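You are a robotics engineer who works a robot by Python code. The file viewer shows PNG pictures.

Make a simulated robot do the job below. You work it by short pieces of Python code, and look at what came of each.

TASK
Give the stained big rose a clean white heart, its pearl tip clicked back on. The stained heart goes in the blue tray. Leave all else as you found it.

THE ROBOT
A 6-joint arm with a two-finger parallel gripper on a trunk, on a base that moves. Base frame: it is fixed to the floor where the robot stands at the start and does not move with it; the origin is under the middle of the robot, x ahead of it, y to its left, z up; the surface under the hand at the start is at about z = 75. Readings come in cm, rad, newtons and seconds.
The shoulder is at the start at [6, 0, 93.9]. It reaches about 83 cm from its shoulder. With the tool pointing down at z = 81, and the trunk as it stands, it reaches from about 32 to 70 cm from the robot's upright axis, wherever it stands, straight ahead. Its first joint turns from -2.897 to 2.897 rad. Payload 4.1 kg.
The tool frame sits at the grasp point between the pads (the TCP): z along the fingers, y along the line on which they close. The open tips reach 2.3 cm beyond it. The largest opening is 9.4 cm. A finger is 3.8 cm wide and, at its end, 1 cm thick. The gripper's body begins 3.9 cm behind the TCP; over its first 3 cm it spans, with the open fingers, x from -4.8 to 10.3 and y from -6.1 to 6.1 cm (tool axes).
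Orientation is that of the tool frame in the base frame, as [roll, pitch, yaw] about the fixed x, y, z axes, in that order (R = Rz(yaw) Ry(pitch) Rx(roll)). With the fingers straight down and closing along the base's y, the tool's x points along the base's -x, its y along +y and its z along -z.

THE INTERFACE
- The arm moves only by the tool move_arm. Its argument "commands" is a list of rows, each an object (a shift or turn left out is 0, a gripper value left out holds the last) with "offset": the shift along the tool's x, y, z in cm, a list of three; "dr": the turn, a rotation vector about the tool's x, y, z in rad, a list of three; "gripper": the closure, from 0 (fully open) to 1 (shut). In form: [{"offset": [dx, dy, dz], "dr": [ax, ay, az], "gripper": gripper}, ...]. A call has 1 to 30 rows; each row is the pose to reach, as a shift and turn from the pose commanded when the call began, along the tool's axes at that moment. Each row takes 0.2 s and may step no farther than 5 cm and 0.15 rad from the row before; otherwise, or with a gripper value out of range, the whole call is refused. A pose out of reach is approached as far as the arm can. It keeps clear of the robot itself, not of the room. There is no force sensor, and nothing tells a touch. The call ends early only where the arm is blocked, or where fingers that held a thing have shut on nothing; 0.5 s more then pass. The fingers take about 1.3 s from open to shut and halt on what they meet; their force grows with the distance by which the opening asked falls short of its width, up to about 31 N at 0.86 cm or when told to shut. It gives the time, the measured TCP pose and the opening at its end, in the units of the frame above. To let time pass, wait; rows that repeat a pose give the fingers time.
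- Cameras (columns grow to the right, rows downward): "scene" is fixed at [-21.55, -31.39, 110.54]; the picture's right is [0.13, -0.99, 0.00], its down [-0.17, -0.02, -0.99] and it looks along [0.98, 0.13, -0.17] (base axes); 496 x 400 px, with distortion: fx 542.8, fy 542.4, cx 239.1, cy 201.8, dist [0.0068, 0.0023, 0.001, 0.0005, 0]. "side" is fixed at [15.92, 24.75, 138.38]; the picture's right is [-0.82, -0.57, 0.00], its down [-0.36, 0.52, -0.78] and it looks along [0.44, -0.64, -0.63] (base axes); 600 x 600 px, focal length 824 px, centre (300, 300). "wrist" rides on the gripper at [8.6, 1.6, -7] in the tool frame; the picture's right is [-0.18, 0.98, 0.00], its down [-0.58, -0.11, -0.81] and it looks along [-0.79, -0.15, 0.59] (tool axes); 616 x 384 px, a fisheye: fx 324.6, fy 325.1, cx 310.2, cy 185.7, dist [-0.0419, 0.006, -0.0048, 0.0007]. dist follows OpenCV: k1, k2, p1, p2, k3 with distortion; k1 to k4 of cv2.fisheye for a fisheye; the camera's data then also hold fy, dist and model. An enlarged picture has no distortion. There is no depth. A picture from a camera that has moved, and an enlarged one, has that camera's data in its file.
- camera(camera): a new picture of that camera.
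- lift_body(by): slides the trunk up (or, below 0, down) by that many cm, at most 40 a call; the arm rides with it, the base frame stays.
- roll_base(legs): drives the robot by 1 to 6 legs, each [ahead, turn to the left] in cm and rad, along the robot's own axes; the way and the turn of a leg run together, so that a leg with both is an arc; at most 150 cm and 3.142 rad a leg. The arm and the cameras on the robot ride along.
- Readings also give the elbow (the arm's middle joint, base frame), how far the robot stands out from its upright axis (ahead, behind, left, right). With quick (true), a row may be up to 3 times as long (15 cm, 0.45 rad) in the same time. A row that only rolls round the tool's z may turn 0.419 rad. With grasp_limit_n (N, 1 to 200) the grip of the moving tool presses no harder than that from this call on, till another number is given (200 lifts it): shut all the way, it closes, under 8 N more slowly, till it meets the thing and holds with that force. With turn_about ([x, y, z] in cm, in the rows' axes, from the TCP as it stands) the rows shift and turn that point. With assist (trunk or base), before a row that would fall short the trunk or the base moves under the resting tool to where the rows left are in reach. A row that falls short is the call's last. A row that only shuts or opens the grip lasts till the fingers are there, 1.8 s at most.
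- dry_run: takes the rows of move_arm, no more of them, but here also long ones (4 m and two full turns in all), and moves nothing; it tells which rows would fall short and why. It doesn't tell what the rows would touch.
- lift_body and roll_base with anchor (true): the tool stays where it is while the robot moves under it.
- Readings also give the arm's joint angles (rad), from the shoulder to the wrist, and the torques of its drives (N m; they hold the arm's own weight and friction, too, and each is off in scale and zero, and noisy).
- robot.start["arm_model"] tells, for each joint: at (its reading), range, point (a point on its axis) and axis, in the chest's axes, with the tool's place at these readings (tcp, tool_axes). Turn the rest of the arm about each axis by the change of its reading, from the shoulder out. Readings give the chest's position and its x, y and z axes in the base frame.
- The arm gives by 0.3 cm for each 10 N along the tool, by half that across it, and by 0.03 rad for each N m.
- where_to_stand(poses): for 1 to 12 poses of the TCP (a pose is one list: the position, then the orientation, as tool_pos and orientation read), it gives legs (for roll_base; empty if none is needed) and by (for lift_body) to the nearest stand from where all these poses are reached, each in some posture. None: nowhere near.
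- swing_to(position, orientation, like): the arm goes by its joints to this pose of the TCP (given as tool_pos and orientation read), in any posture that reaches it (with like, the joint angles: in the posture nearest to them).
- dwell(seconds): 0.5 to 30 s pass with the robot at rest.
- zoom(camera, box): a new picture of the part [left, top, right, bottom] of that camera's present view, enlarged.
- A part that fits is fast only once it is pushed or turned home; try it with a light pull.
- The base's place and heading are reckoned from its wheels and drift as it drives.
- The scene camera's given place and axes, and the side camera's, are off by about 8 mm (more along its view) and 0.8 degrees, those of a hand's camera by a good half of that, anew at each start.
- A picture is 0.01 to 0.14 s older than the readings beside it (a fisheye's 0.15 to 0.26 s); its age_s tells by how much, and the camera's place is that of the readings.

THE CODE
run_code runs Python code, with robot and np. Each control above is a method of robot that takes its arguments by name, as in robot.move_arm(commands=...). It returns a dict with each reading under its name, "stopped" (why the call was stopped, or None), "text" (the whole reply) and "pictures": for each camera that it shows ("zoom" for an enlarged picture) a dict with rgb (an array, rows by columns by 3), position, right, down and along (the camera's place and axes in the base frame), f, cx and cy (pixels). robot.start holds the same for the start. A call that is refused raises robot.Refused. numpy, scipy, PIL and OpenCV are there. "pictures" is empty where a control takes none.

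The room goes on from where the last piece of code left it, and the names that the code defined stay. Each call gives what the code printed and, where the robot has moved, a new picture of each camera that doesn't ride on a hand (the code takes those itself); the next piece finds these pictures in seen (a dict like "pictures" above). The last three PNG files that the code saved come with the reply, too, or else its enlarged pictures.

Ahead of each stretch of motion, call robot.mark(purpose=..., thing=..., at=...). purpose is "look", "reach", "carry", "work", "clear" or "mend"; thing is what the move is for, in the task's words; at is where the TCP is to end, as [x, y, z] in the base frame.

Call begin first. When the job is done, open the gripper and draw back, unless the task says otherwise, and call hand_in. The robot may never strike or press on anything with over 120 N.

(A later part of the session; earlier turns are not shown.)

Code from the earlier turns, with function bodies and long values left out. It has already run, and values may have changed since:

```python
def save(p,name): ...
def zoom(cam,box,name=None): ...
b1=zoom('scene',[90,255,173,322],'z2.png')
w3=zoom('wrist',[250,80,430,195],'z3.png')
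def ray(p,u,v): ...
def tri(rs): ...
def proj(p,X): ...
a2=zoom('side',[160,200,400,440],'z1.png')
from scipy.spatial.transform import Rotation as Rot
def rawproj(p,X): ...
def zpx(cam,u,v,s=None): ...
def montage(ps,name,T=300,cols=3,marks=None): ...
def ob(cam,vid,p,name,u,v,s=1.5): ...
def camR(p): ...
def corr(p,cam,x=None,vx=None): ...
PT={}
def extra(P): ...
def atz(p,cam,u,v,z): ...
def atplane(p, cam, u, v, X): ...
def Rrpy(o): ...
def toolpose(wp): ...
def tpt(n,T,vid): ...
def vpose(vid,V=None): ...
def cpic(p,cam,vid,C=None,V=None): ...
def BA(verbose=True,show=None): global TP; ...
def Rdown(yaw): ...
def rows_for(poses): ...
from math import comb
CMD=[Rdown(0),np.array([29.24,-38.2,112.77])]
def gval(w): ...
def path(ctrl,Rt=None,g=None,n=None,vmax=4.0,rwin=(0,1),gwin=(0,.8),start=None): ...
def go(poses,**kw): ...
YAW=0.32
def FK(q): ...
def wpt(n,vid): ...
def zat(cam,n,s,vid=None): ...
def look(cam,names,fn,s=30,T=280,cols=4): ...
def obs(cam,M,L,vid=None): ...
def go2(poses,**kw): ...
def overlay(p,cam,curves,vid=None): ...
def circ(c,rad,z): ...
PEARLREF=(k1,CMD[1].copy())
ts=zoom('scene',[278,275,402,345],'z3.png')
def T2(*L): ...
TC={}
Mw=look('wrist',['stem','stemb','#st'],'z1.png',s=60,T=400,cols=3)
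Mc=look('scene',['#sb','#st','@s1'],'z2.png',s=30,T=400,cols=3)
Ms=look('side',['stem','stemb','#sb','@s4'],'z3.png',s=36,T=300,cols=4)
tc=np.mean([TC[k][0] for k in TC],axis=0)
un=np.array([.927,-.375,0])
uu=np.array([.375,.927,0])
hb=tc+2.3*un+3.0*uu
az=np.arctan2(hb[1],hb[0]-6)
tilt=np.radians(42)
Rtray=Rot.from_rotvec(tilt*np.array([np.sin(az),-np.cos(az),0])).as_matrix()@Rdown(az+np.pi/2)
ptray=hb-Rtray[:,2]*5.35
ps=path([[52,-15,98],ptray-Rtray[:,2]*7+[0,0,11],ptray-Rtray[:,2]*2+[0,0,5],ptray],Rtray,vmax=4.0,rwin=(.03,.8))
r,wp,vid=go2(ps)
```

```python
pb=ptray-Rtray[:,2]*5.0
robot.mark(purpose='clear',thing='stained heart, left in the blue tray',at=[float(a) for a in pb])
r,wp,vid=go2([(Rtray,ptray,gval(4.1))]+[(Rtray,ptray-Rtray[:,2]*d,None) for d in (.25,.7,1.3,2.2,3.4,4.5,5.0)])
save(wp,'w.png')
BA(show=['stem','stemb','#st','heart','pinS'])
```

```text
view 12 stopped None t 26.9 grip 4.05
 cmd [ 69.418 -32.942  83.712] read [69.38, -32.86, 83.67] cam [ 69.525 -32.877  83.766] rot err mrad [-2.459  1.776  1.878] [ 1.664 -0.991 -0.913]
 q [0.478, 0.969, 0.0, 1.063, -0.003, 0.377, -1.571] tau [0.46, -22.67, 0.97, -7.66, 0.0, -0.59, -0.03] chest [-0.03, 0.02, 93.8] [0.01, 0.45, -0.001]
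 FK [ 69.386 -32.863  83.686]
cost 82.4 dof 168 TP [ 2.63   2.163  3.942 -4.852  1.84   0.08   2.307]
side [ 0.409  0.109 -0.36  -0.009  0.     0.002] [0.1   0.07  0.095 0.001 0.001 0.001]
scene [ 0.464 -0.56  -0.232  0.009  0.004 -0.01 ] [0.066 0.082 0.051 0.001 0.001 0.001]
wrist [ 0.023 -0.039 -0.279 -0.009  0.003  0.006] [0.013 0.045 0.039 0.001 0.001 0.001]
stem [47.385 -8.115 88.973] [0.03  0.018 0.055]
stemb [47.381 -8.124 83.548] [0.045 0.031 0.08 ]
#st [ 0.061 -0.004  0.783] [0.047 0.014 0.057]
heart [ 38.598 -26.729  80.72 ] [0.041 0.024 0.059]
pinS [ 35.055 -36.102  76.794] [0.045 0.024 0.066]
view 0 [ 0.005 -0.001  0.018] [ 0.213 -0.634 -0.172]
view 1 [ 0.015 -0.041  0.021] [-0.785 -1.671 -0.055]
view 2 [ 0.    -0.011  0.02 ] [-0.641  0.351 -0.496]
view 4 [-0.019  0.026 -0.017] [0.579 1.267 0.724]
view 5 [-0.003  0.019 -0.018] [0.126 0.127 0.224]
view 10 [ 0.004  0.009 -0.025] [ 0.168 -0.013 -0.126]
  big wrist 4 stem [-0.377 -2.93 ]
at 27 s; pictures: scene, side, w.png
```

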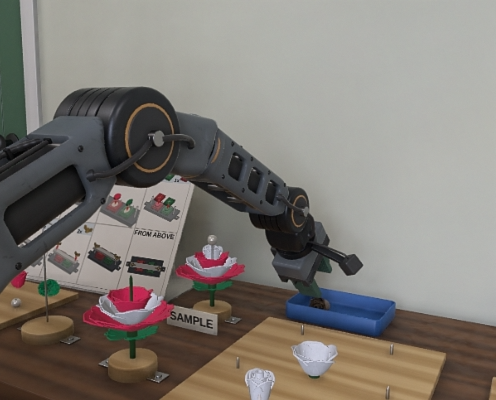

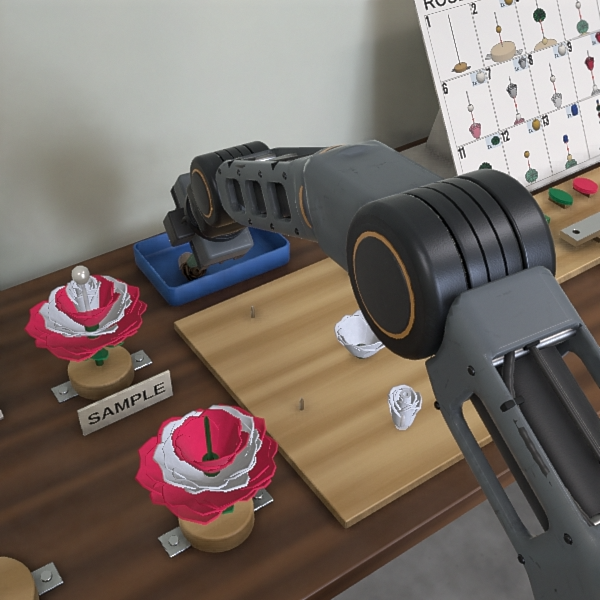

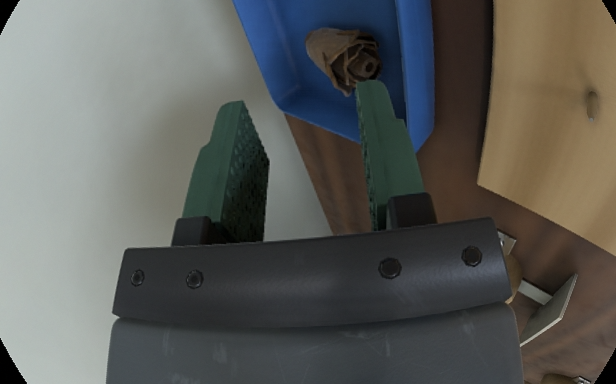

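```python
HW=np.array([38.62,-26.73])
robot.mark(purpose='reach',thing='clean white heart',at=[38.62,-26.73,81.5])
ps=path([CMD[1]-Rtray[:,2]*9,[*HW,95],[*HW,93],[*HW,88],[*HW,81.7]],Rdown(.21),g=gval(5.2),vmax=4.4,rwin=(.05,.7),gwin=(.2,.6))
ps.append((Rdown(.21),np.array([*HW,81.5]),None))
for R_,p_,_ in ps: print(p_,p_+R_@[10.3,1.6,-5],p_+R_@[0,3.6,2.3])
r,wp,vid=go2(ps)
Mw=look('wrist',['heart','pinC'],'z1.png',s=130,T=500,cols=2)
Mc=look('scene',['heart','@s4'],'z2.png',s=70,T=500,cols=2)
```

```text
[ 69.216 -32.842  83.951] [ 60.443 -39.892  86.596] [ 68.207 -32.318  79.833]
[ 68.575 -32.57   84.584] [ 59.803 -39.62   87.229] [ 67.567 -32.046  80.466]
[ 67.447 -32.176  85.457] [ 58.553 -39.074  88.099] [ 66.402 -31.566  81.36 ]
[ 65.835 -31.705  86.445] [ 56.621 -38.164  89.095] [ 64.699 -30.849  82.416]
[ 63.79  -31.187  87.465] [ 54.227 -37.094  90.167] [ 62.568 -30.034  83.537]
[ 61.379 -30.64   88.468] [ 51.473 -35.896  91.28 ] [ 60.092 -29.15   84.677]
[ 58.675 -30.08   89.416] [ 48.465 -34.602  92.411] [ 57.356 -28.226  85.801]
[ 55.751 -29.518  90.276] [ 45.305 -33.249  93.532] [ 54.444 -27.29   86.873]
[ 52.679 -28.962  91.011] [ 42.086 -31.877  94.606] [ 51.435 -26.368  87.853]
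[ 49.531 -28.421  91.572] [ 38.892 -30.53   95.574] [ 48.401 -25.485  88.682]
[ 46.381 -27.905  91.877] [ 35.801 -29.247  96.339] [ 45.412 -24.664  89.268]
[ 43.325 -27.425  91.763] [ 32.899 -28.071  96.714] [ 42.554 -23.927  89.435]
[ 40.619 -27.017  90.819] [ 30.212 -27.6    95.819] [ 39.868 -23.497  88.519]
[ 39.094 -26.797  88.703] [ 28.687 -27.379  93.703] [ 38.344 -23.276  86.403]
[ 38.698 -26.741  86.399] [ 28.291 -27.323  91.399] [ 37.948 -23.22   84.099]
[ 38.628 -26.731  84.452] [ 28.221 -27.313  89.452] [ 37.878 -23.21   82.152]
[ 38.62  -26.73   82.971] [ 28.213 -27.312  87.971] [ 37.87  -23.209  80.671]
[ 38.62 -26.73  82.03] [ 28.213 -27.312  87.03 ] [ 37.87  -23.209  79.73 ]
[ 38.62 -26.73  81.7 ] [ 28.213 -27.312  86.7  ] [ 37.87  -23.209  79.4  ]
[ 38.62 -26.73  81.5 ] [ 28.213 -27.312  86.5  ] [ 37.87  -23.209  79.2  ]
view 13 stopped None t 31.2 grip 5.08
 cmd [ 38.62 -26.73  81.5 ] read [38.66, -26.77, 81.53] cam [ 38.584 -26.746  81.51 ] rot err mrad [-3.513 -0.753  2.593] [-2.55  -1.218 -2.982]
 q [0.688, 0.421, 0.0, 1.951, -0.002, 0.764, -0.899] tau [0.69, -14.52, 1.08, -4.92, 0.06, -0.01, -0.04] chest [-0.03, 0.02, 93.8] [0.01, 0.45, -0.001]
 FK [ 38.591 -26.821  81.541]
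wrist {'heart': [250, 258], 'pinC': [735, 241]}
scene {'heart': [247, 202], '@s4': [748, 200]}
at 31 s; pictures: scene, side, z1.png, z2.png
```

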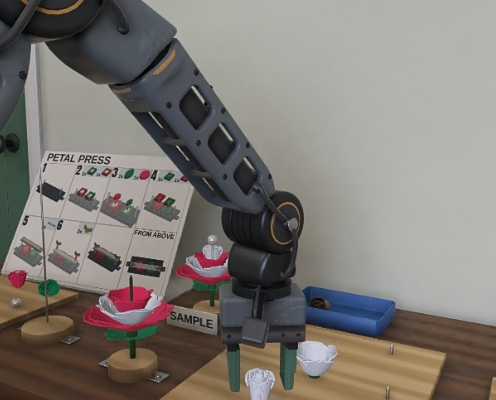

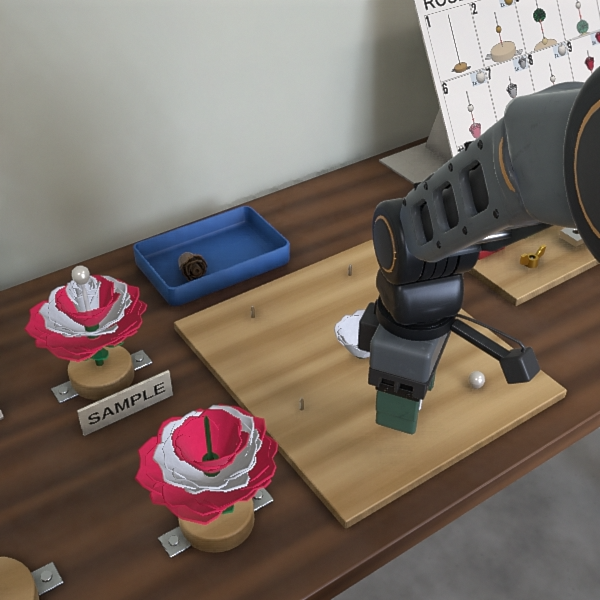

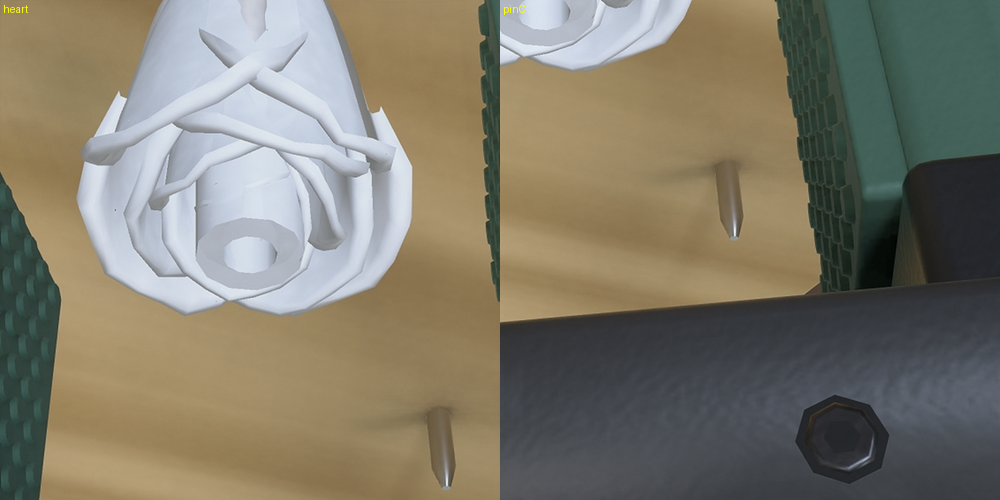

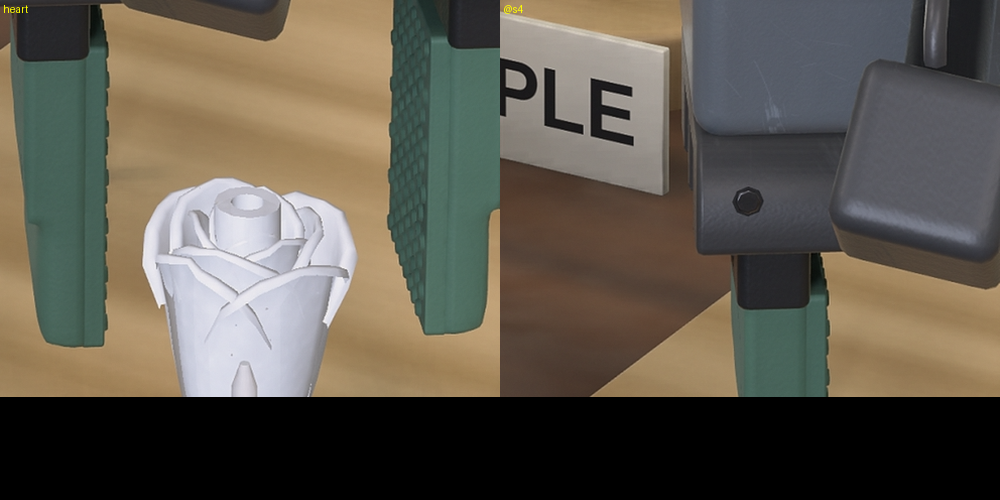

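```python
obs('wrist',Mw,[('heart',250.5,255,1.5),('pinC',735,237.5,1.5)]);obs('scene',Mc,[('@s4',748,201.5,1.2)])
robot.mark(purpose='reach',thing='clean white heart',at=[38.62,-26.73,81.5])
r,wp,vid=go2([(CMD[0],CMD[1].copy(),1.0)],grasp_limit_n=7)
montage({'w':zat('wrist',PT['heart']-[0,0,1.5],170),'sc':zat('scene','heart',70)},'z1.png',T=500,cols=2);
```

```text
view 14 stopped None t 32.9 grip 3.14
 cmd [ 38.62 -26.73  81.5 ] read [38.54, -26.78, 81.51] cam [ 38.707 -26.827  81.657] rot err mrad [-3.093 -2.709  2.589] [-2.577 -3.188  0.348]
 q [0.686, 0.422, 0.0, 1.95, -0.003, 0.764, -0.897] tau [1.01, -15.19, 1.01, -4.87, 0.08, 0.07, -0.07] chest [-0.03, 0.02, 93.8] [0.01, 0.45, -0.001]
 FK [ 38.658 -26.782  81.525]
at 33 s; pictures: scene, side, z1.png
```

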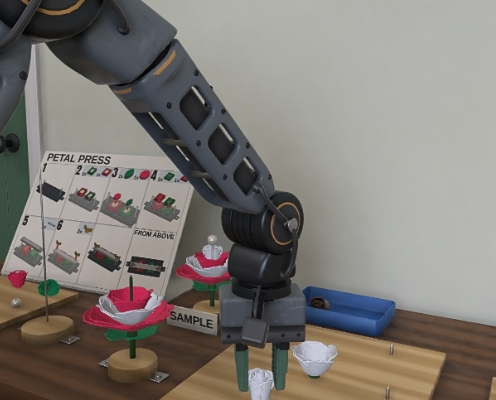

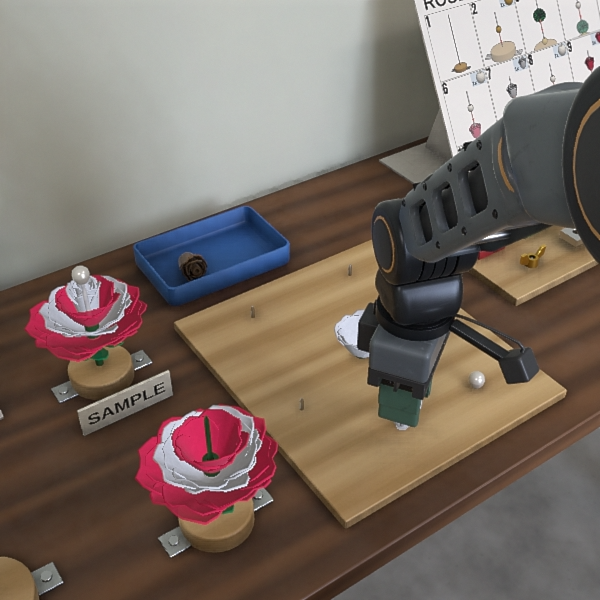

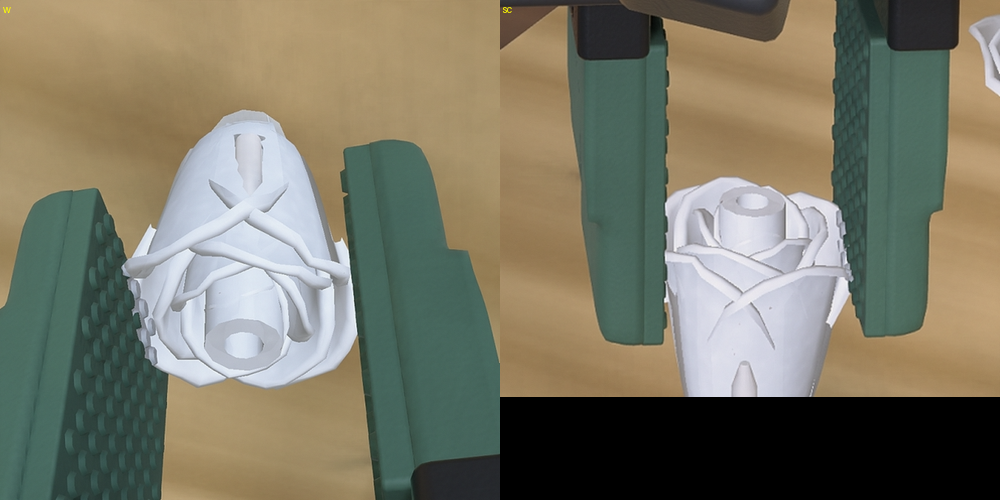

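```python
robot.mark(purpose='carry',thing='clean white heart, onto the stem of the big rose',at=[47.42,-8.11,88.9])
lift=[(CMD[0],np.array([*HW,z]),None) for z in (81.7,82.2,83.0,84.2)]
C=np.array([[*HW,84.2],[*HW,97],[42,-20,100],[47.42,-8.11,101],[47.42,-8.11,99],[47.42,-8.11,95.3]])
t=np.linspace(0,1,400);B=sum(np.outer(comb(5,i)*t**i*(1-t)**(5-i),C[i]) for i in range(6));L=np.r_[0,np.cumsum(np.linalg.norm(np.diff(B,axis=0),axis=1))]
st=np.cumsum([1.8,2.5,3.1,3.5,3.6,3.6,3.4,3.0,2.5,2.0,1.4,.9,.4]);st/=st[-1]
ps=lift+[(Rdown(.21+.11*min(1,s/.85)),np.array([np.interp(s*L[-1],L,B[:,k]) for k in range(3)]),None) for s in st]
print(np.array([p for _,p,_ in ps]))
r,wp,vid=go2(ps)
PT['#wb']=np.array([0.03,0,5.35]);PT['#wt']=np.array([0.03,0,.8])
Mw=look('wrist',['stem','stemb','#wt'],'z1.png',s=60,T=400,cols=3)
Mc=look('scene',['#wb','#wt','@s1'],'z2.png',s=30,T=400,cols=3)
Ms=look('side',['stem','#wb','@s4'],'z3.png',s=36,T=400,cols=3)
```

```text
[[ 38.62  -26.73   81.7  ]
 [ 38.62  -26.73   82.2  ]
 [ 38.62  -26.73   83.   ]
 [ 38.62  -26.73   84.2  ]
 [ 38.65  -26.671  86.021]
 [ 38.808 -26.352  88.524]
 [ 39.247 -25.457  91.493]
 [ 40.109 -23.678  94.416]
 [ 41.33  -21.13   96.7  ]
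 [ 42.744 -18.151  98.235]
 [ 44.161 -15.135  99.081]
 [ 45.44  -12.396  99.328]
 [ 46.492 -10.127  98.994]
 [ 47.195  -8.6    97.929]
 [ 47.398  -8.159  96.614]
 [ 47.419  -8.111  95.705]
 [ 47.42   -8.11   95.3  ]]
view 15 stopped None t 36.7 grip 3.14
 cmd [47.42 -8.11 95.3 ] read [47.44, -8.15, 95.23] cam [47.454 -8.162 95.193] rot err mrad [ 3.097  2.077 -1.409] [ 5.097  1.482 -6.247]
 q [0.194, 0.213, 0.0, 1.787, 0.002, 1.147, -0.511] tau [1.04, -13.26, 1.16, -6.79, 0.08, 0.18, -0.07] chest [-0.04, 0.02, 93.8] [0.01, 0.45, -0.001]
 FK [47.399 -8.101 95.225]
wrist {'stem': [199, 207], 'stemb': [602, 182], '#wt': [999, 204]}
scene {'#wb': [197, 155], '#wt': [602, 160], '@s1': [1001, 161]}
side {'stem': [198, 196], '#wb': [603, 200], '@s4': [1001, 201]}
at 37 s; pictures: scene, side, z1.png, z2.png, z3.png
```

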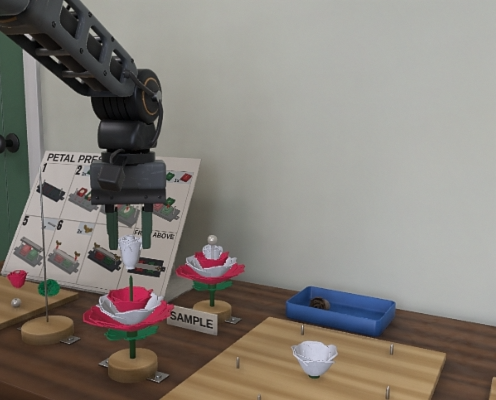

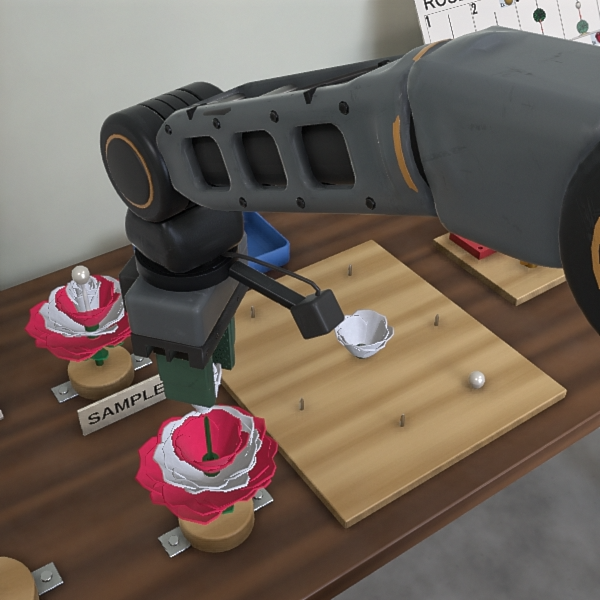

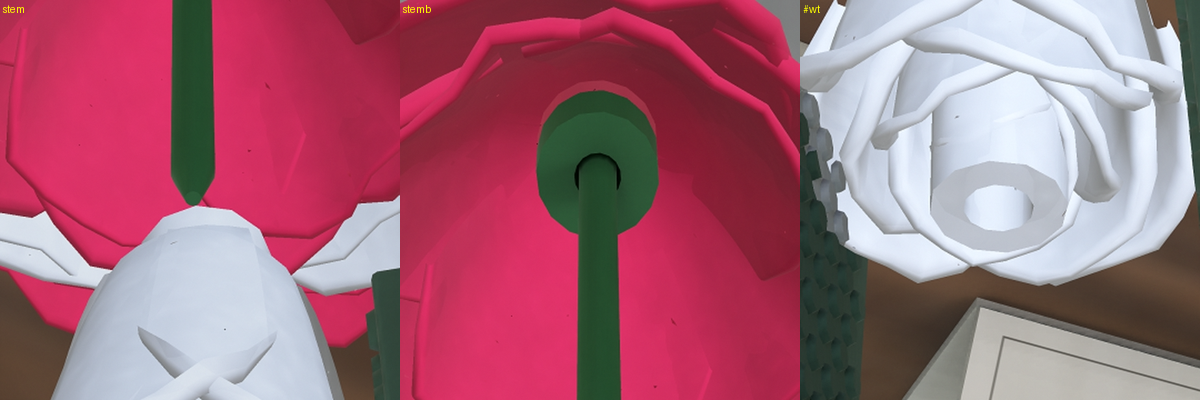

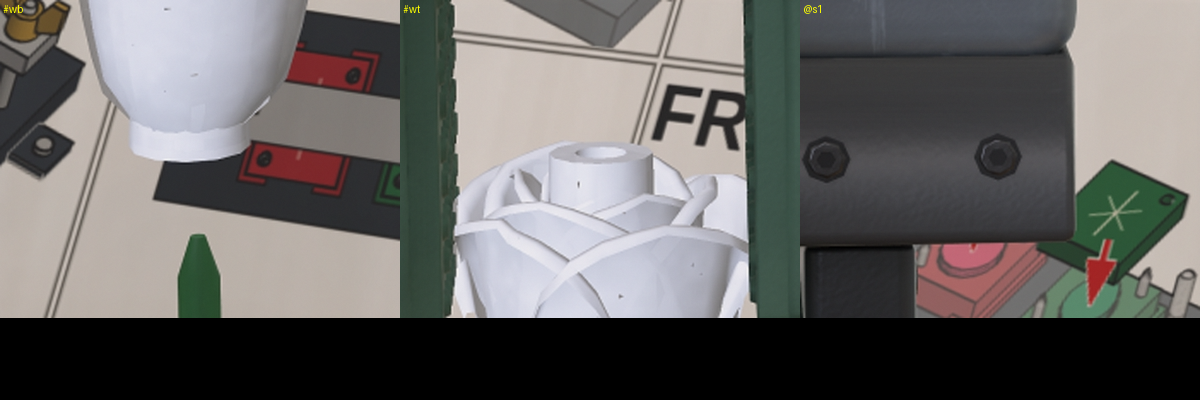

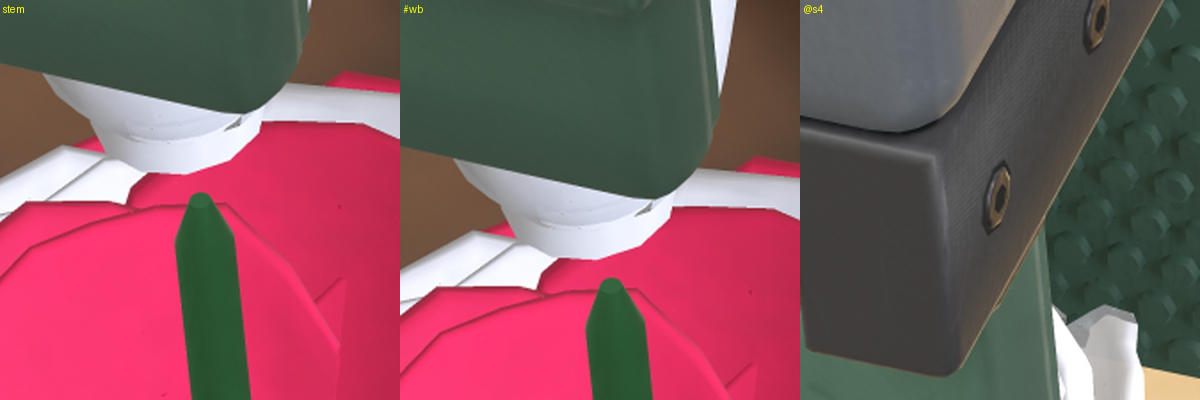

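```python
obs('wrist',Mw,[('stem',193,198.5,1.5),('stemb',597.5,174,2),('#wt',998,208,1.5)])
obs('scene',Mc,[('#wt',601,153,1.5),('#wb',189.5,149,1.5),('@s1',998,157,1.5)]);ob('scene',15,Mc['@s1'],'@s2',826.5,159.5);ob('scene',15,Mc['#wb'],'stem',198,236)
obs('side',Ms,[('stem',200.5,199,1.5),('#wb',588,199,3),('@s4',1000,199,1.5)]);ob('side',15,Ms['@s4'],'@s3',1100,12,2)
BA(show=['stem','stemb','#wt','#wb','pinS'])
wb=wpt('#wb',15);wt=wpt('#wt',15);print(wb-PT['stem'],wt-PT['stem'],(wt-wb)/np.linalg.norm(wt-wb))
cv=[(circ(wb,.62,wb[2]),(255,0,0))]
montage({'w':overlay(zat('wrist',wb,60),'wrist',cv),'c':overlay(zat('scene',wb,30),'scene',cv),'s':overlay(zat('side',wb,36),'side',cv)},'z1.png',T=420,cols=3);
```

```text
cost 116.9 dof 192 TP [ 2.632  2.16   3.942 -4.848  1.84   0.078  2.308]
side [ 0.366  0.102 -0.295 -0.009  0.001  0.001] [0.094 0.067 0.089 0.001 0.001 0.001]
scene [ 0.46  -0.591 -0.217  0.008  0.004 -0.01 ] [0.062 0.08  0.048 0.001 0.001 0.001]
wrist [ 0.026 -0.041 -0.272 -0.009  0.003  0.007] [0.012 0.044 0.039 0.001 0.001 0.001]
stem [47.37  -8.126 88.952] [0.028 0.016 0.053]
stemb [47.365 -8.139 83.53 ] [0.04  0.024 0.073]
#wt [-0.017 -0.018  0.796] [0.043 0.012 0.057]
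#wb [-0.023  0.044  5.352] [0.037 0.019 0.055]
pinS [ 35.047 -36.097  76.797] [0.043 0.023 0.065]
view 0 [0.    0.002 0.015] [ 0.015 -0.147 -0.046]
view 1 [ 0.016 -0.045  0.011] [-0.873 -1.537 -0.204]
view 2 [-0.001 -0.016  0.013] [-0.646  0.451 -0.582]
view 4 [-0.02   0.02  -0.029] [0.384 1.641 0.678]
view 5 [-0.006  0.022 -0.019] [0.218 0.338 0.135]
view 10 [-0.003  0.    -0.036] [-0.201  0.669 -0.286]
view 13 [ 0.009 -0.007 -0.   ] [-0.034 -0.621  0.038]
view 15 [0.006 0.026 0.043] [ 1.025 -1.233  0.481]
  big wrist 4 stem [-0.661 -3.893]
  big side 15 @s3 [-0.421  2.615]
[0.044 0.095 0.968] [0.075 0.017 5.523] [ 0.007 -0.017  1.   ]
at 37 s; pictures: z1.png
```

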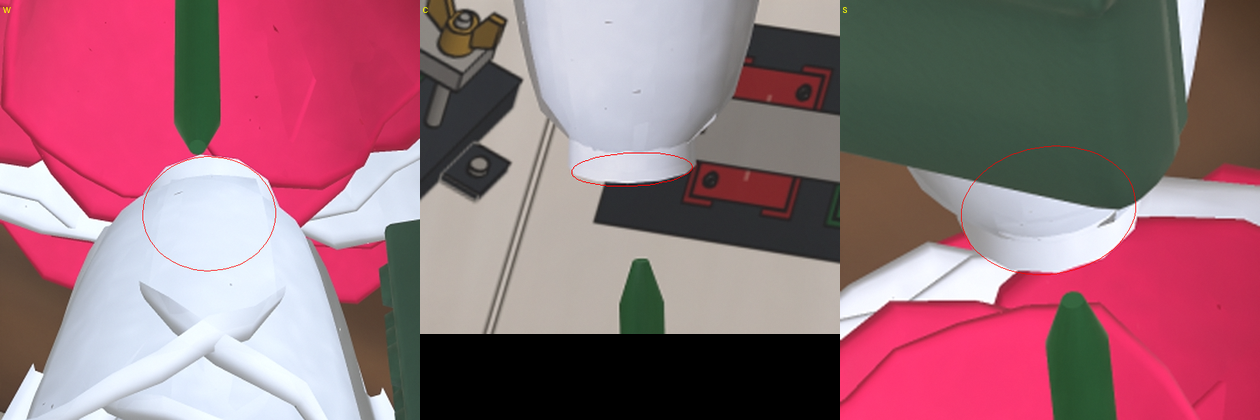

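```python
ax=(wt-wb)/np.linalg.norm(wt-wb);dR=Rot.from_rotvec(np.cross(ax,[0,0,1])).as_matrix()
Rv,tv=vpose(15);wb2=tv+dR@(wb-tv)
Rh=dR@CMD[0];XY=CMD[1][:2]+(PT['stem']-wb2)[:2];print(XY)
robot.mark(purpose='carry',thing='clean white heart, onto the stem of the big rose',at=[float(XY[0]),float(XY[1]),88.92])
r,wp,vid=go2([(Rh,np.array([*XY,z]),None) for z in (95.15,94.9,94.6,94.3,94.0,93.6,93.2)])
wb=wpt('#wb',vid);wt=wpt('#wt',vid);print(wb-PT['stem'],wt-PT['stem'])
cv=[(circ(wb,.62,wb[2]),(255,0,0)),(circ(wt,.55,wt[2]),(255,0,0)),([PT['stemb'],PT['stem']+[0,0,6]],(0,0,255))]
montage({'w':overlay(zat('wrist',(wb+wt)/2,130),'wrist',cv),'c':overlay(zat('scene',(wb+wt)/2,62),'scene',cv),'s':overlay(zat('side',wb,36),'side',cv)},'z1.png',T=460,cols=3);
```

```text
[47.34  -8.114]
view 16 stopped None t 38.5 grip 3.14
 cmd [47.34  -8.114 93.2  ] read [47.43, -8.15, 93.06] cam [47.427 -8.174 93.273] rot err mrad [ 4.191 -0.786 -1.409] [ 4.901 -2.232 -7.523]
 q [0.188, 0.225, 0.0, 1.834, -0.014, 1.072, -0.499] tau [0.87, -12.91, 1.11, -6.25, 0.09, 0.03, -0.02] chest [-0.03, 0.02, 93.8] [0.01, 0.45, -0.001]
 FK [47.353 -8.089 93.227]
[ 0.074 -0.02  -1.16 ] [ 0.05  -0.017  3.396]
at 38 s; pictures: scene, side, z1.png
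```

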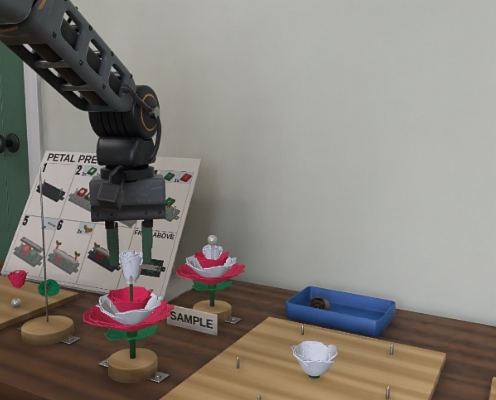

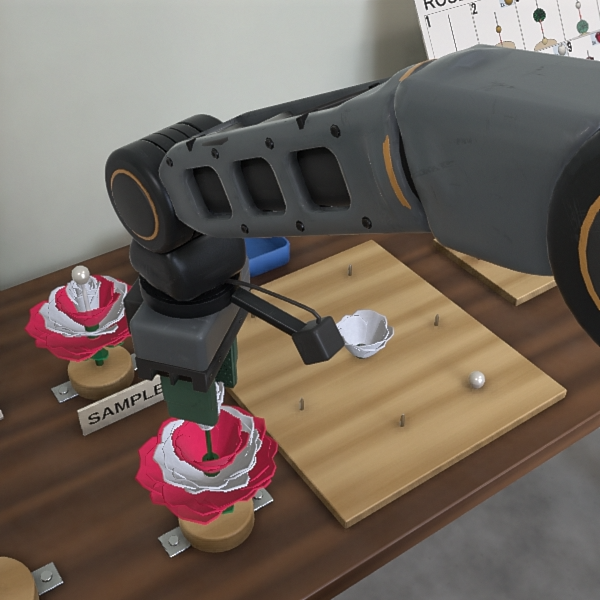

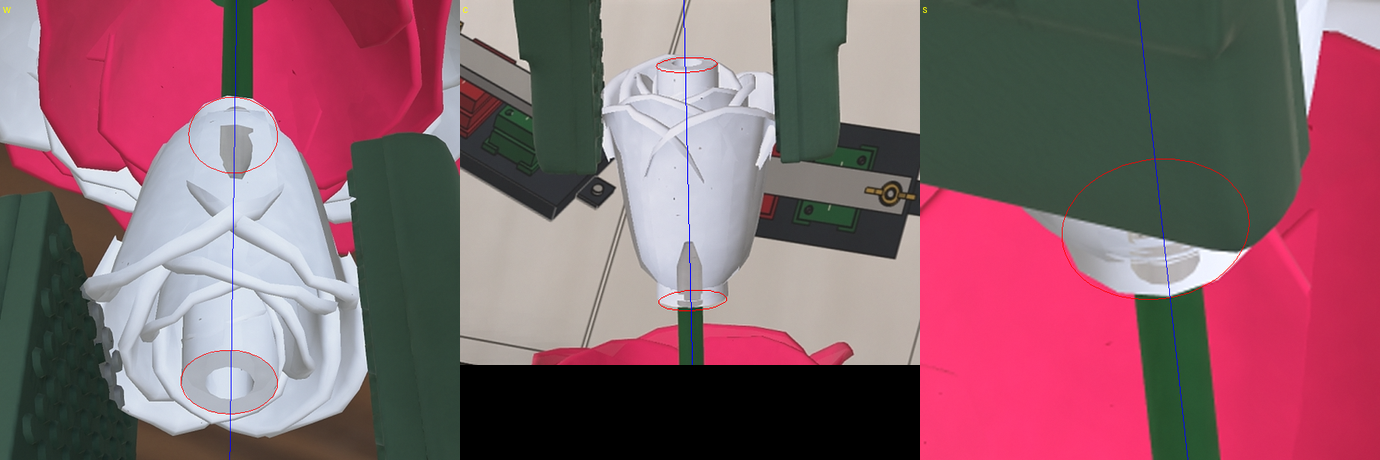

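```python
XY=XY+[-0.02,0]
robot.mark(purpose='carry',thing='clean white heart, down the stem to its seat',at=[float(XY[0]),float(XY[1]),88.88])
r,wp,vid=go2([(Rh,np.array([*XY,z]),None) for z in (92.9,92.3,91.6,90.9,90.2,89.7,89.3,89.03,88.88)])
wb=wpt('#wb',vid);wt=wpt('#wt',vid);print(wb-PT['stemb'],wt)
cv=[(circ(PT['stem'],.55,88.06),(255,0,0))]
montage({'w':overlay(zat('wrist',(wb+wt)/2,150),'wrist',cv),'c':overlay(zat('scene',wt,55),'scene',cv)},'z1.png',T=520,cols=2);
```

```text
view 17 stopped None t 40.5 grip 3.14
 cmd [47.32  -8.114 88.88 ] read [47.29, -8.13, 88.84] cam [47.308 -8.197 88.937] rot err mrad [ 4.191 -0.786 -1.409] [ 4.303 -3.923 -7.295]
 q [0.188, 0.283, 0.0, 1.897, -0.016, 0.951, -0.497] tau [0.32, -12.53, 0.98, -5.77, 0.05, 0.18, 0.02] chest [-0.04, 0.02, 93.8] [0.01, 0.45, -0.001]
 FK [47.301 -8.092 88.864]
[-0.018 -0.003 -0.03 ] [47.324 -8.135 88.056]
at 40 s; pictures: scene, side, z1.png
```

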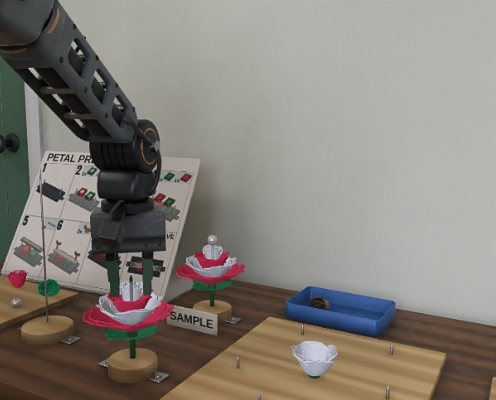

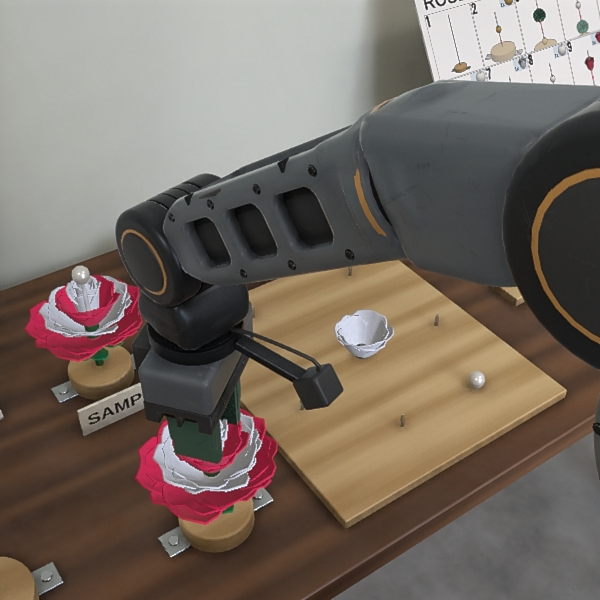

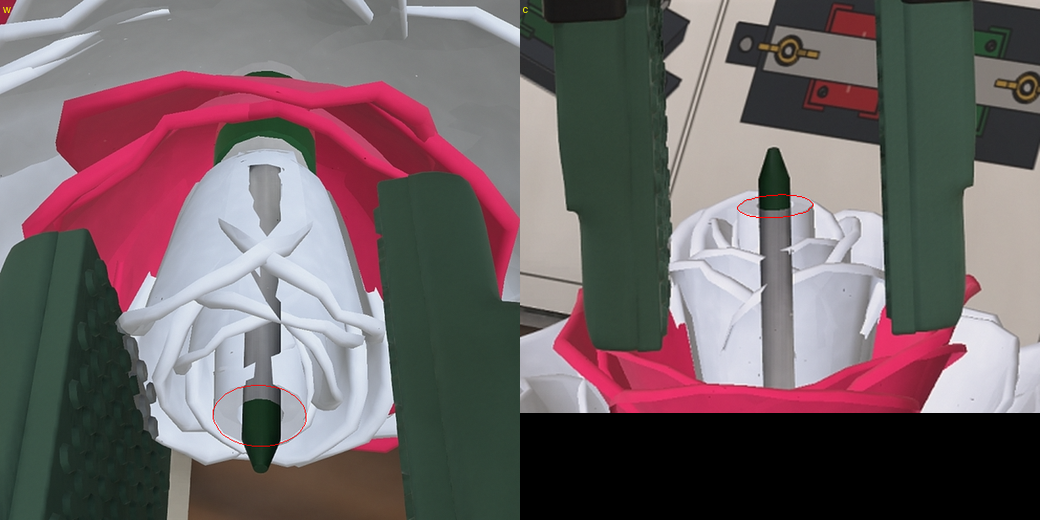

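```python
robot.mark(purpose='clear',thing='clean white heart, seated on the stem',at=[float(XY[0]),float(XY[1]),88.88])
r,wp,vid=go2([(CMD[0],CMD[1].copy(),gval(4.7))])
PS=np.array([35.06,-36.06])
robot.mark(purpose='reach',thing='pearl tip on the short pin',at=[35.06,-36.06,78.66])
ps=path([[*XY,95],[*XY,100],[*PS,97],[*PS,92],[*PS,86],[*PS,78.9]],Rdown(YAW),g=gval(3.0),vmax=4.5,rwin=(.15,.6),gwin=(.3,.7))
ps.append((Rdown(YAW),np.array([*PS,78.66]),None))
print(np.array([p for _,p,_ in ps]))
r,wp,vid=go2(ps)
montage({'ref':PEARLREF[0],'now':zat('wrist','#p1',110),'sd':zat('side',[47.39,-8.1,86.5],100),'sc':overlay(zat('scene',[47.39,-8.1,87.5],50),'scene',cv)},'z1.png',T=500,cols=2);
```

```text
view 18 stopped None t 41.2 grip 4.74
 cmd [47.32  -8.114 88.88 ] read [47.28, -8.13, 88.82] cam [47.296 -8.187 88.924] rot err mrad [ 4.191 -0.786 -1.409] [ 4.283 -3.593 -7.3  ]
 q [0.188, 0.283, 0.0, 1.897, -0.016, 0.951, -0.496] tau [0.94, -13.83, 1.01, -6.05, 0.07, 0.1, -0.03] chest [-0.03, 0.02, 93.8] [0.01, 0.45, -0.001]
 FK [47.301 -8.092 88.864]
[[ 47.319  -8.115  89.394]
 [ 47.283  -8.198  90.843]
 [ 46.974  -8.903  92.944]
 [ 46.072 -10.959  94.772]
 [ 44.745 -13.983  95.787]
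 [ 43.2   -17.505  96.144]
 [ 41.541 -21.286  95.964]
 [ 39.85  -25.141  95.269]
 [ 38.213 -28.872  94.007]
 [ 36.756 -32.194  92.044]
 [ 35.694 -34.615  89.254]
 [ 35.202 -35.736  86.033]
 [ 35.078 -36.02   83.124]
 [ 35.061 -36.058  80.867]
 [ 35.06  -36.06   79.414]
 [ 35.06  -36.06   78.9  ]
 [ 35.06  -36.06   78.66 ]]
view 19 stopped None t 45.1 grip 2.93
 cmd [ 35.06 -36.06  78.66] read [35.0, -36.15, 78.66] cam [ 35.054 -36.053  78.749] rot err mrad [0.247 1.136 1.592] [ 0.877 -3.251 -4.118]
 q [0.892, 0.583, 0.0, 1.789, 0.0, 0.77, -1.213] tau [0.77, -16.85, 1.1, -5.29, 0.08, 0.03, -0.05] chest [-0.03, 0.02, 93.8] [0.01, 0.45, -0.001]
 FK [ 35.036 -35.996  78.596]
at 45 s; pictures: scene, side, z1.png
```

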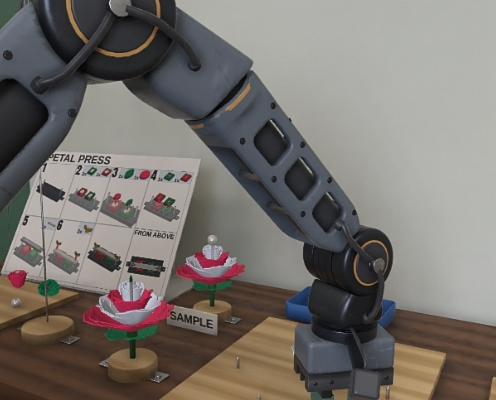

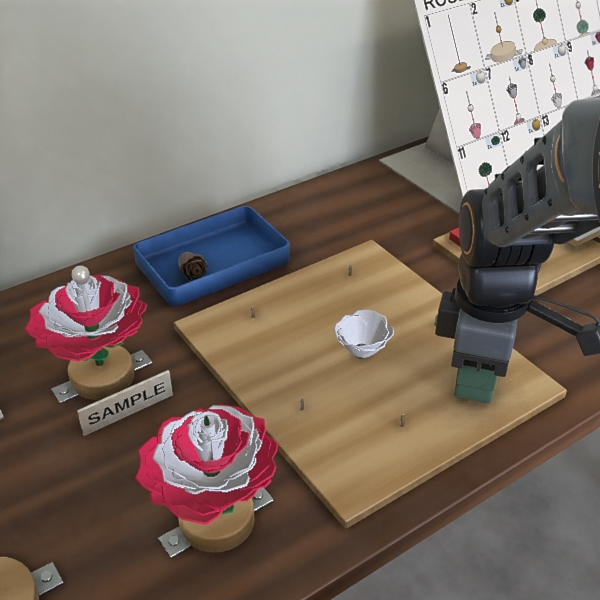

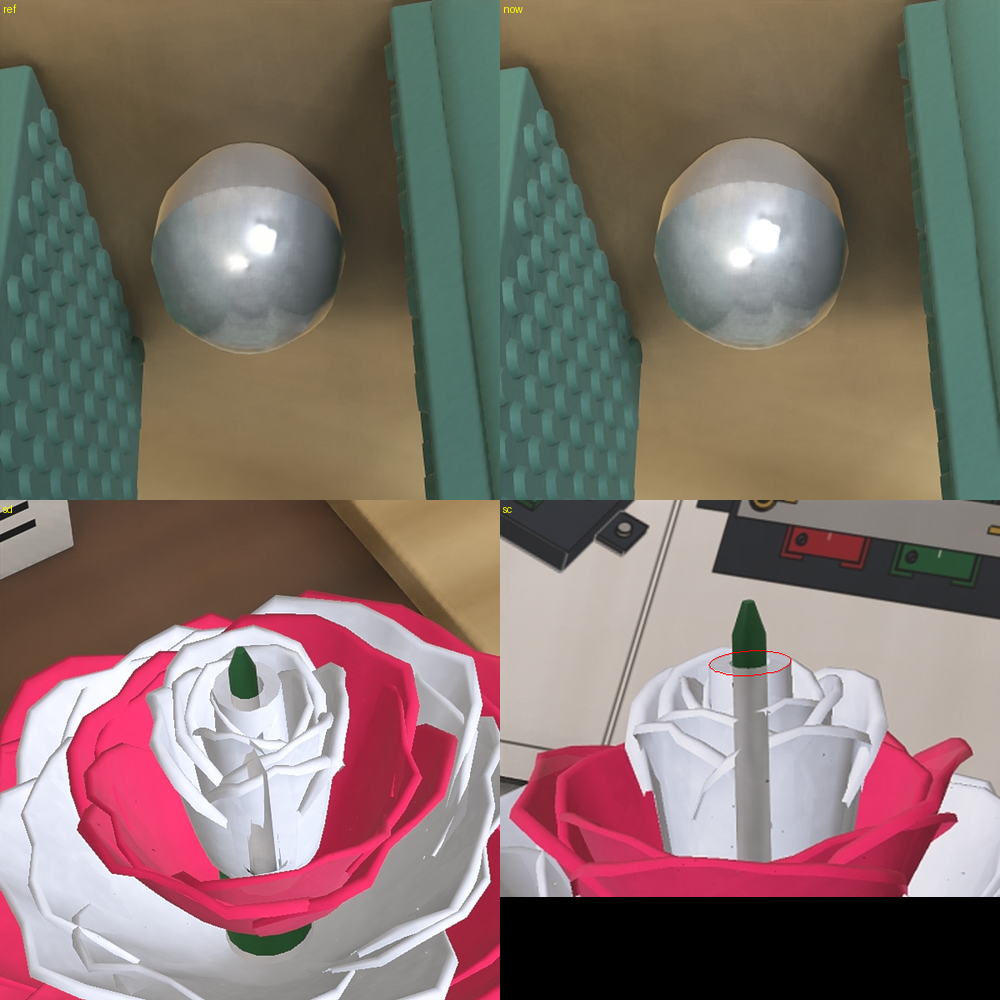

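```python
robot.mark(purpose='reach',thing='pearl tip on the short pin',at=[35.06,-36.06,78.66])
r,wp,vid=go2([(CMD[0],CMD[1].copy(),1.0)],grasp_limit_n=24)
assert 1.45<r['grip_width']<1.75
RP=np.array([47.37,-8.13])
robot.mark(purpose='carry',thing='pearl tip, back onto the stem',at=[47.37,-8.13,90.6])
lift=[(CMD[0],np.array([*PS,z]),None) for z in (78.85,79.4,80.5)]
C=np.array([[*PS,80.5],[*PS,93],[40,-25,97],[*RP,98],[*RP,96],[*RP,92.3]])
B=sum(np.outer(comb(5,i)*t**i*(1-t)**(5-i),C[i]) for i in range(6));L=np.r_[0,np.cumsum(np.linalg.norm(np.diff(B,axis=0),axis=1))]
st=np.cumsum([2,3,3.8,4.3,4.5,4.5,4.3,3.9,3.4,2.8,2.1,1.4,.8,.3]);print(st[-1],L[-1]);st/=st[-1]
ps=lift+[(CMD[0],np.array([np.interp(s*L[-1],L,B[:,k]) for k in range(3)]),None) for s in st]
print(np.array([p for _,p,_ in ps]))
r,wp,vid=go2(ps)
PT['#p2']=PT['#p1'].copy()
Mw=look('wrist',['stem','#p2','pinA'],'z1.png',s=70,T=400,cols=3)
Mc=look('scene',['stem','#p2','@s1'],'z2.png',s=30,T=400,cols=3)
Ms=look('side',['@s4','@s2'],'z3.png',s=44,T=400,cols=2)
```

```text
view 20 stopped None t 46.1 grip 1.59
 cmd [ 35.06 -36.06  78.66] read [34.99, -36.16, 78.64] cam [ 35.055 -36.063  78.73 ] rot err mrad [0.247 1.136 1.592] [ 0.887 -3.361 -4.058]
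 q [0.894, 0.583, 0.0, 1.789, 0.0, 0.77, -1.213] tau [0.93, -16.92, 1.04, -5.22, 0.03, 0.09, -0.05] chest [-0.03, 0.02, 93.8] [0.01, 0.45, -0.001]
 FK [ 34.964 -36.054  78.596]
41.099999999999994 40.70026378916323
[[ 35.06  -36.06   78.85 ]
 [ 35.06  -36.06   79.4  ]
 [ 35.06  -36.06   80.5  ]
 [ 35.113 -35.941  82.475]
 [ 35.418 -35.257  85.342]
 [ 36.206 -33.483  88.547]
 [ 37.498 -30.567  91.346]
 [ 39.087 -26.97   93.429]
 [ 40.789 -23.113  94.863]
 [ 42.466 -19.305  95.758]
 [ 44.01  -15.793  96.189]
 [ 45.362 -12.712  96.198]
 [ 46.458 -10.214  95.738]
 [ 47.158  -8.614  94.667]
 [ 47.353  -8.168  93.388]
 [ 47.37   -8.131  92.597]
 [ 47.37   -8.13   92.3  ]]
view 21 stopped None t 49.9 grip 1.59
 cmd [47.37 -8.13 92.3 ] read [47.37, -7.99, 92.28] cam [47.424 -8.158 92.348] rot err mrad [0.247 1.136 1.592] [-0.048 -3.255 -3.974]
 q [0.192, 0.241, 0.0, 1.843, 0.0, 1.056, -0.513] tau [0.96, -13.19, 0.96, -6.26, 0.07, 0.13, -0.06] chest [-0.03, 0.02, 93.8] [0.01, 0.45, -0.001]
 FK [47.35  -8.039 92.27 ]
wrist {'stem': [202, 207], '#p2': [603, 203], 'pinA': [1030, 216]}
scene {'stem': [198, 161], '#p2': [599, 158], '@s1': [1004, 164]}
side {'@s4': [203, 196], '@s2': [603, 198]}
at 50 s; pictures: scene, side, z1.png, z2.png, z3.png
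```

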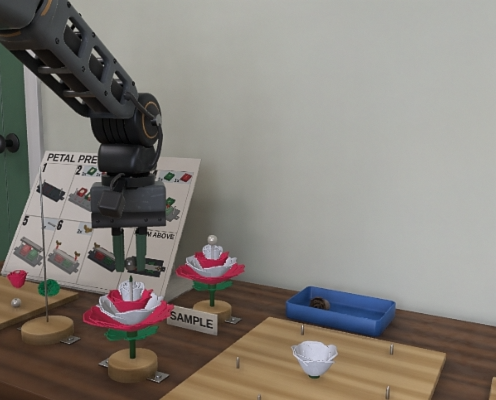

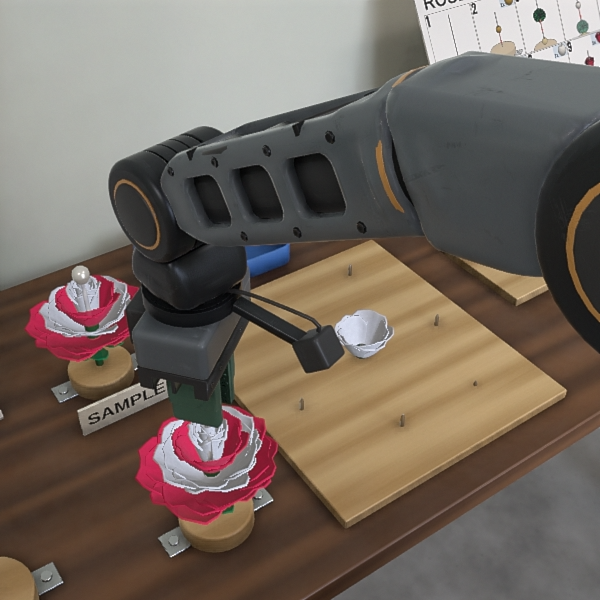

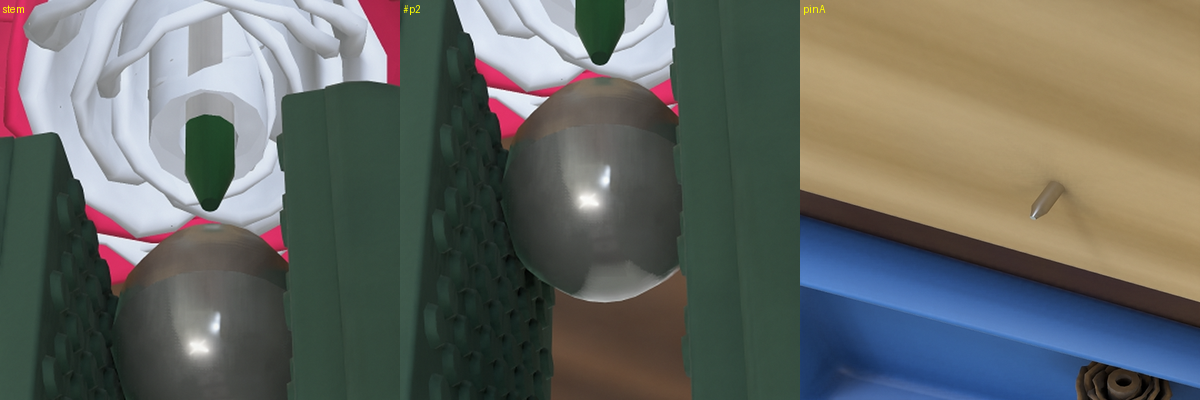

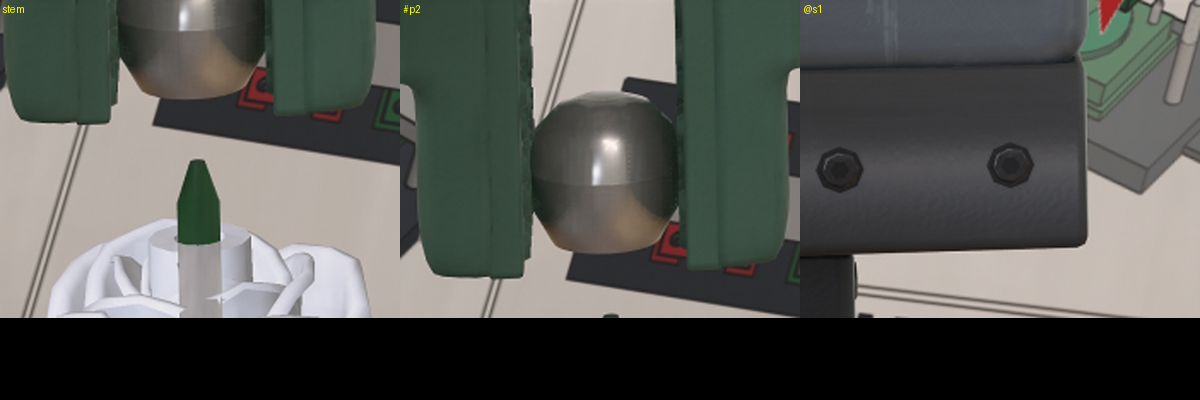

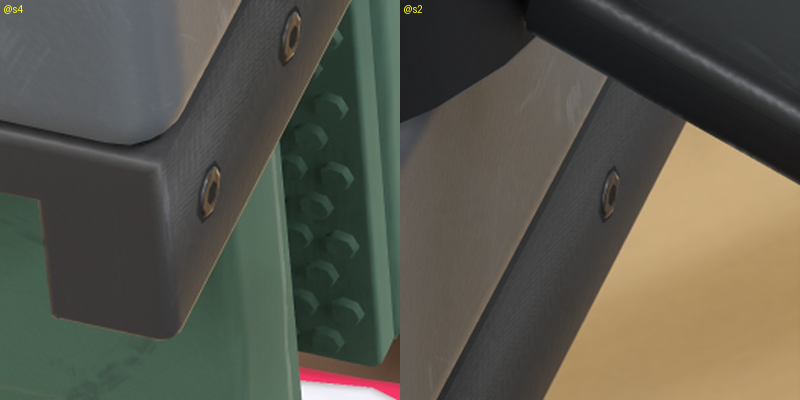

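```python
obs('wrist',Mw,[('stem',210,204,2),('pinA',1033.5,217.5,1.5)])
obs('scene',Mc,[('@s1',1011,165,1.5)]);ob('scene',21,Mc['@s1'],'@s2',839.5,169.5)
obs('side',Ms,[('@s4',212,192,1.5),('@s2',612,195,1.5)])
VSIG=np.array([.04,.04,.04,.001,.001,.001])
BA(verbose=False)
for v in (2,4,21):
    Rv,tv=vpose(v);print(v,tv,'stem in tool',Rv.T@(PT['stem']-tv))
d=(PT['stem']-(tv+Rv@np.array([0.02,-0.005,2.45])))[:2];print(d)
assert np.linalg.norm(d)<.15
RP=CMD[1][:2]+d*0.8
robot.mark(purpose='work',thing='pearl tip: press it home on the stem',at=[float(RP[0]),float(RP[1]),90.3])
r,wp,vid=go2([(CMD[0],np.array([*RP,z]),None) for z in (92.1,91.8,91.5,91.25,91.0,90.8,90.62,90.45,90.3)])
box=[90,255,173,322]
montage({'start':b1,'now':zoom('scene',box),'w':zat('wrist','#p2',70),'c':zat('scene','stem',30)},'z1.png',T=496,cols=2);
```

```text
2 [47.353 -8.034 90.594] stem in tool [ 0.01  -0.083  1.646]
4 [47.362 -8.092 93.632] stem in tool [-0.012 -0.023  4.684]
21 [47.346 -8.08  92.275] stem in tool [-0.002 -0.039  3.327]
[ 0.034 -0.025]
view 22 stopped None t 52.0 grip 1.59
 cmd [47.397 -8.15  90.3  ] read [47.41, -8.04, 90.54] cam [47.459 -8.124 90.666] rot err mrad [-0.247 -1.136  1.592] [ 0.913 -4.026 -3.134]
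 q [0.194, 0.267, 0.0, 1.862, 0.0, 1.009, -0.513] tau [0.83, -10.34, 1.12, -4.42, 0.08, -0.13, -0.03] chest [-0.06, 0.03, 93.8] [0.01, 0.45, -0.001]
 FK [47.495 -8.153 90.589]
at 52 s; pictures: scene, side, z1.png
```

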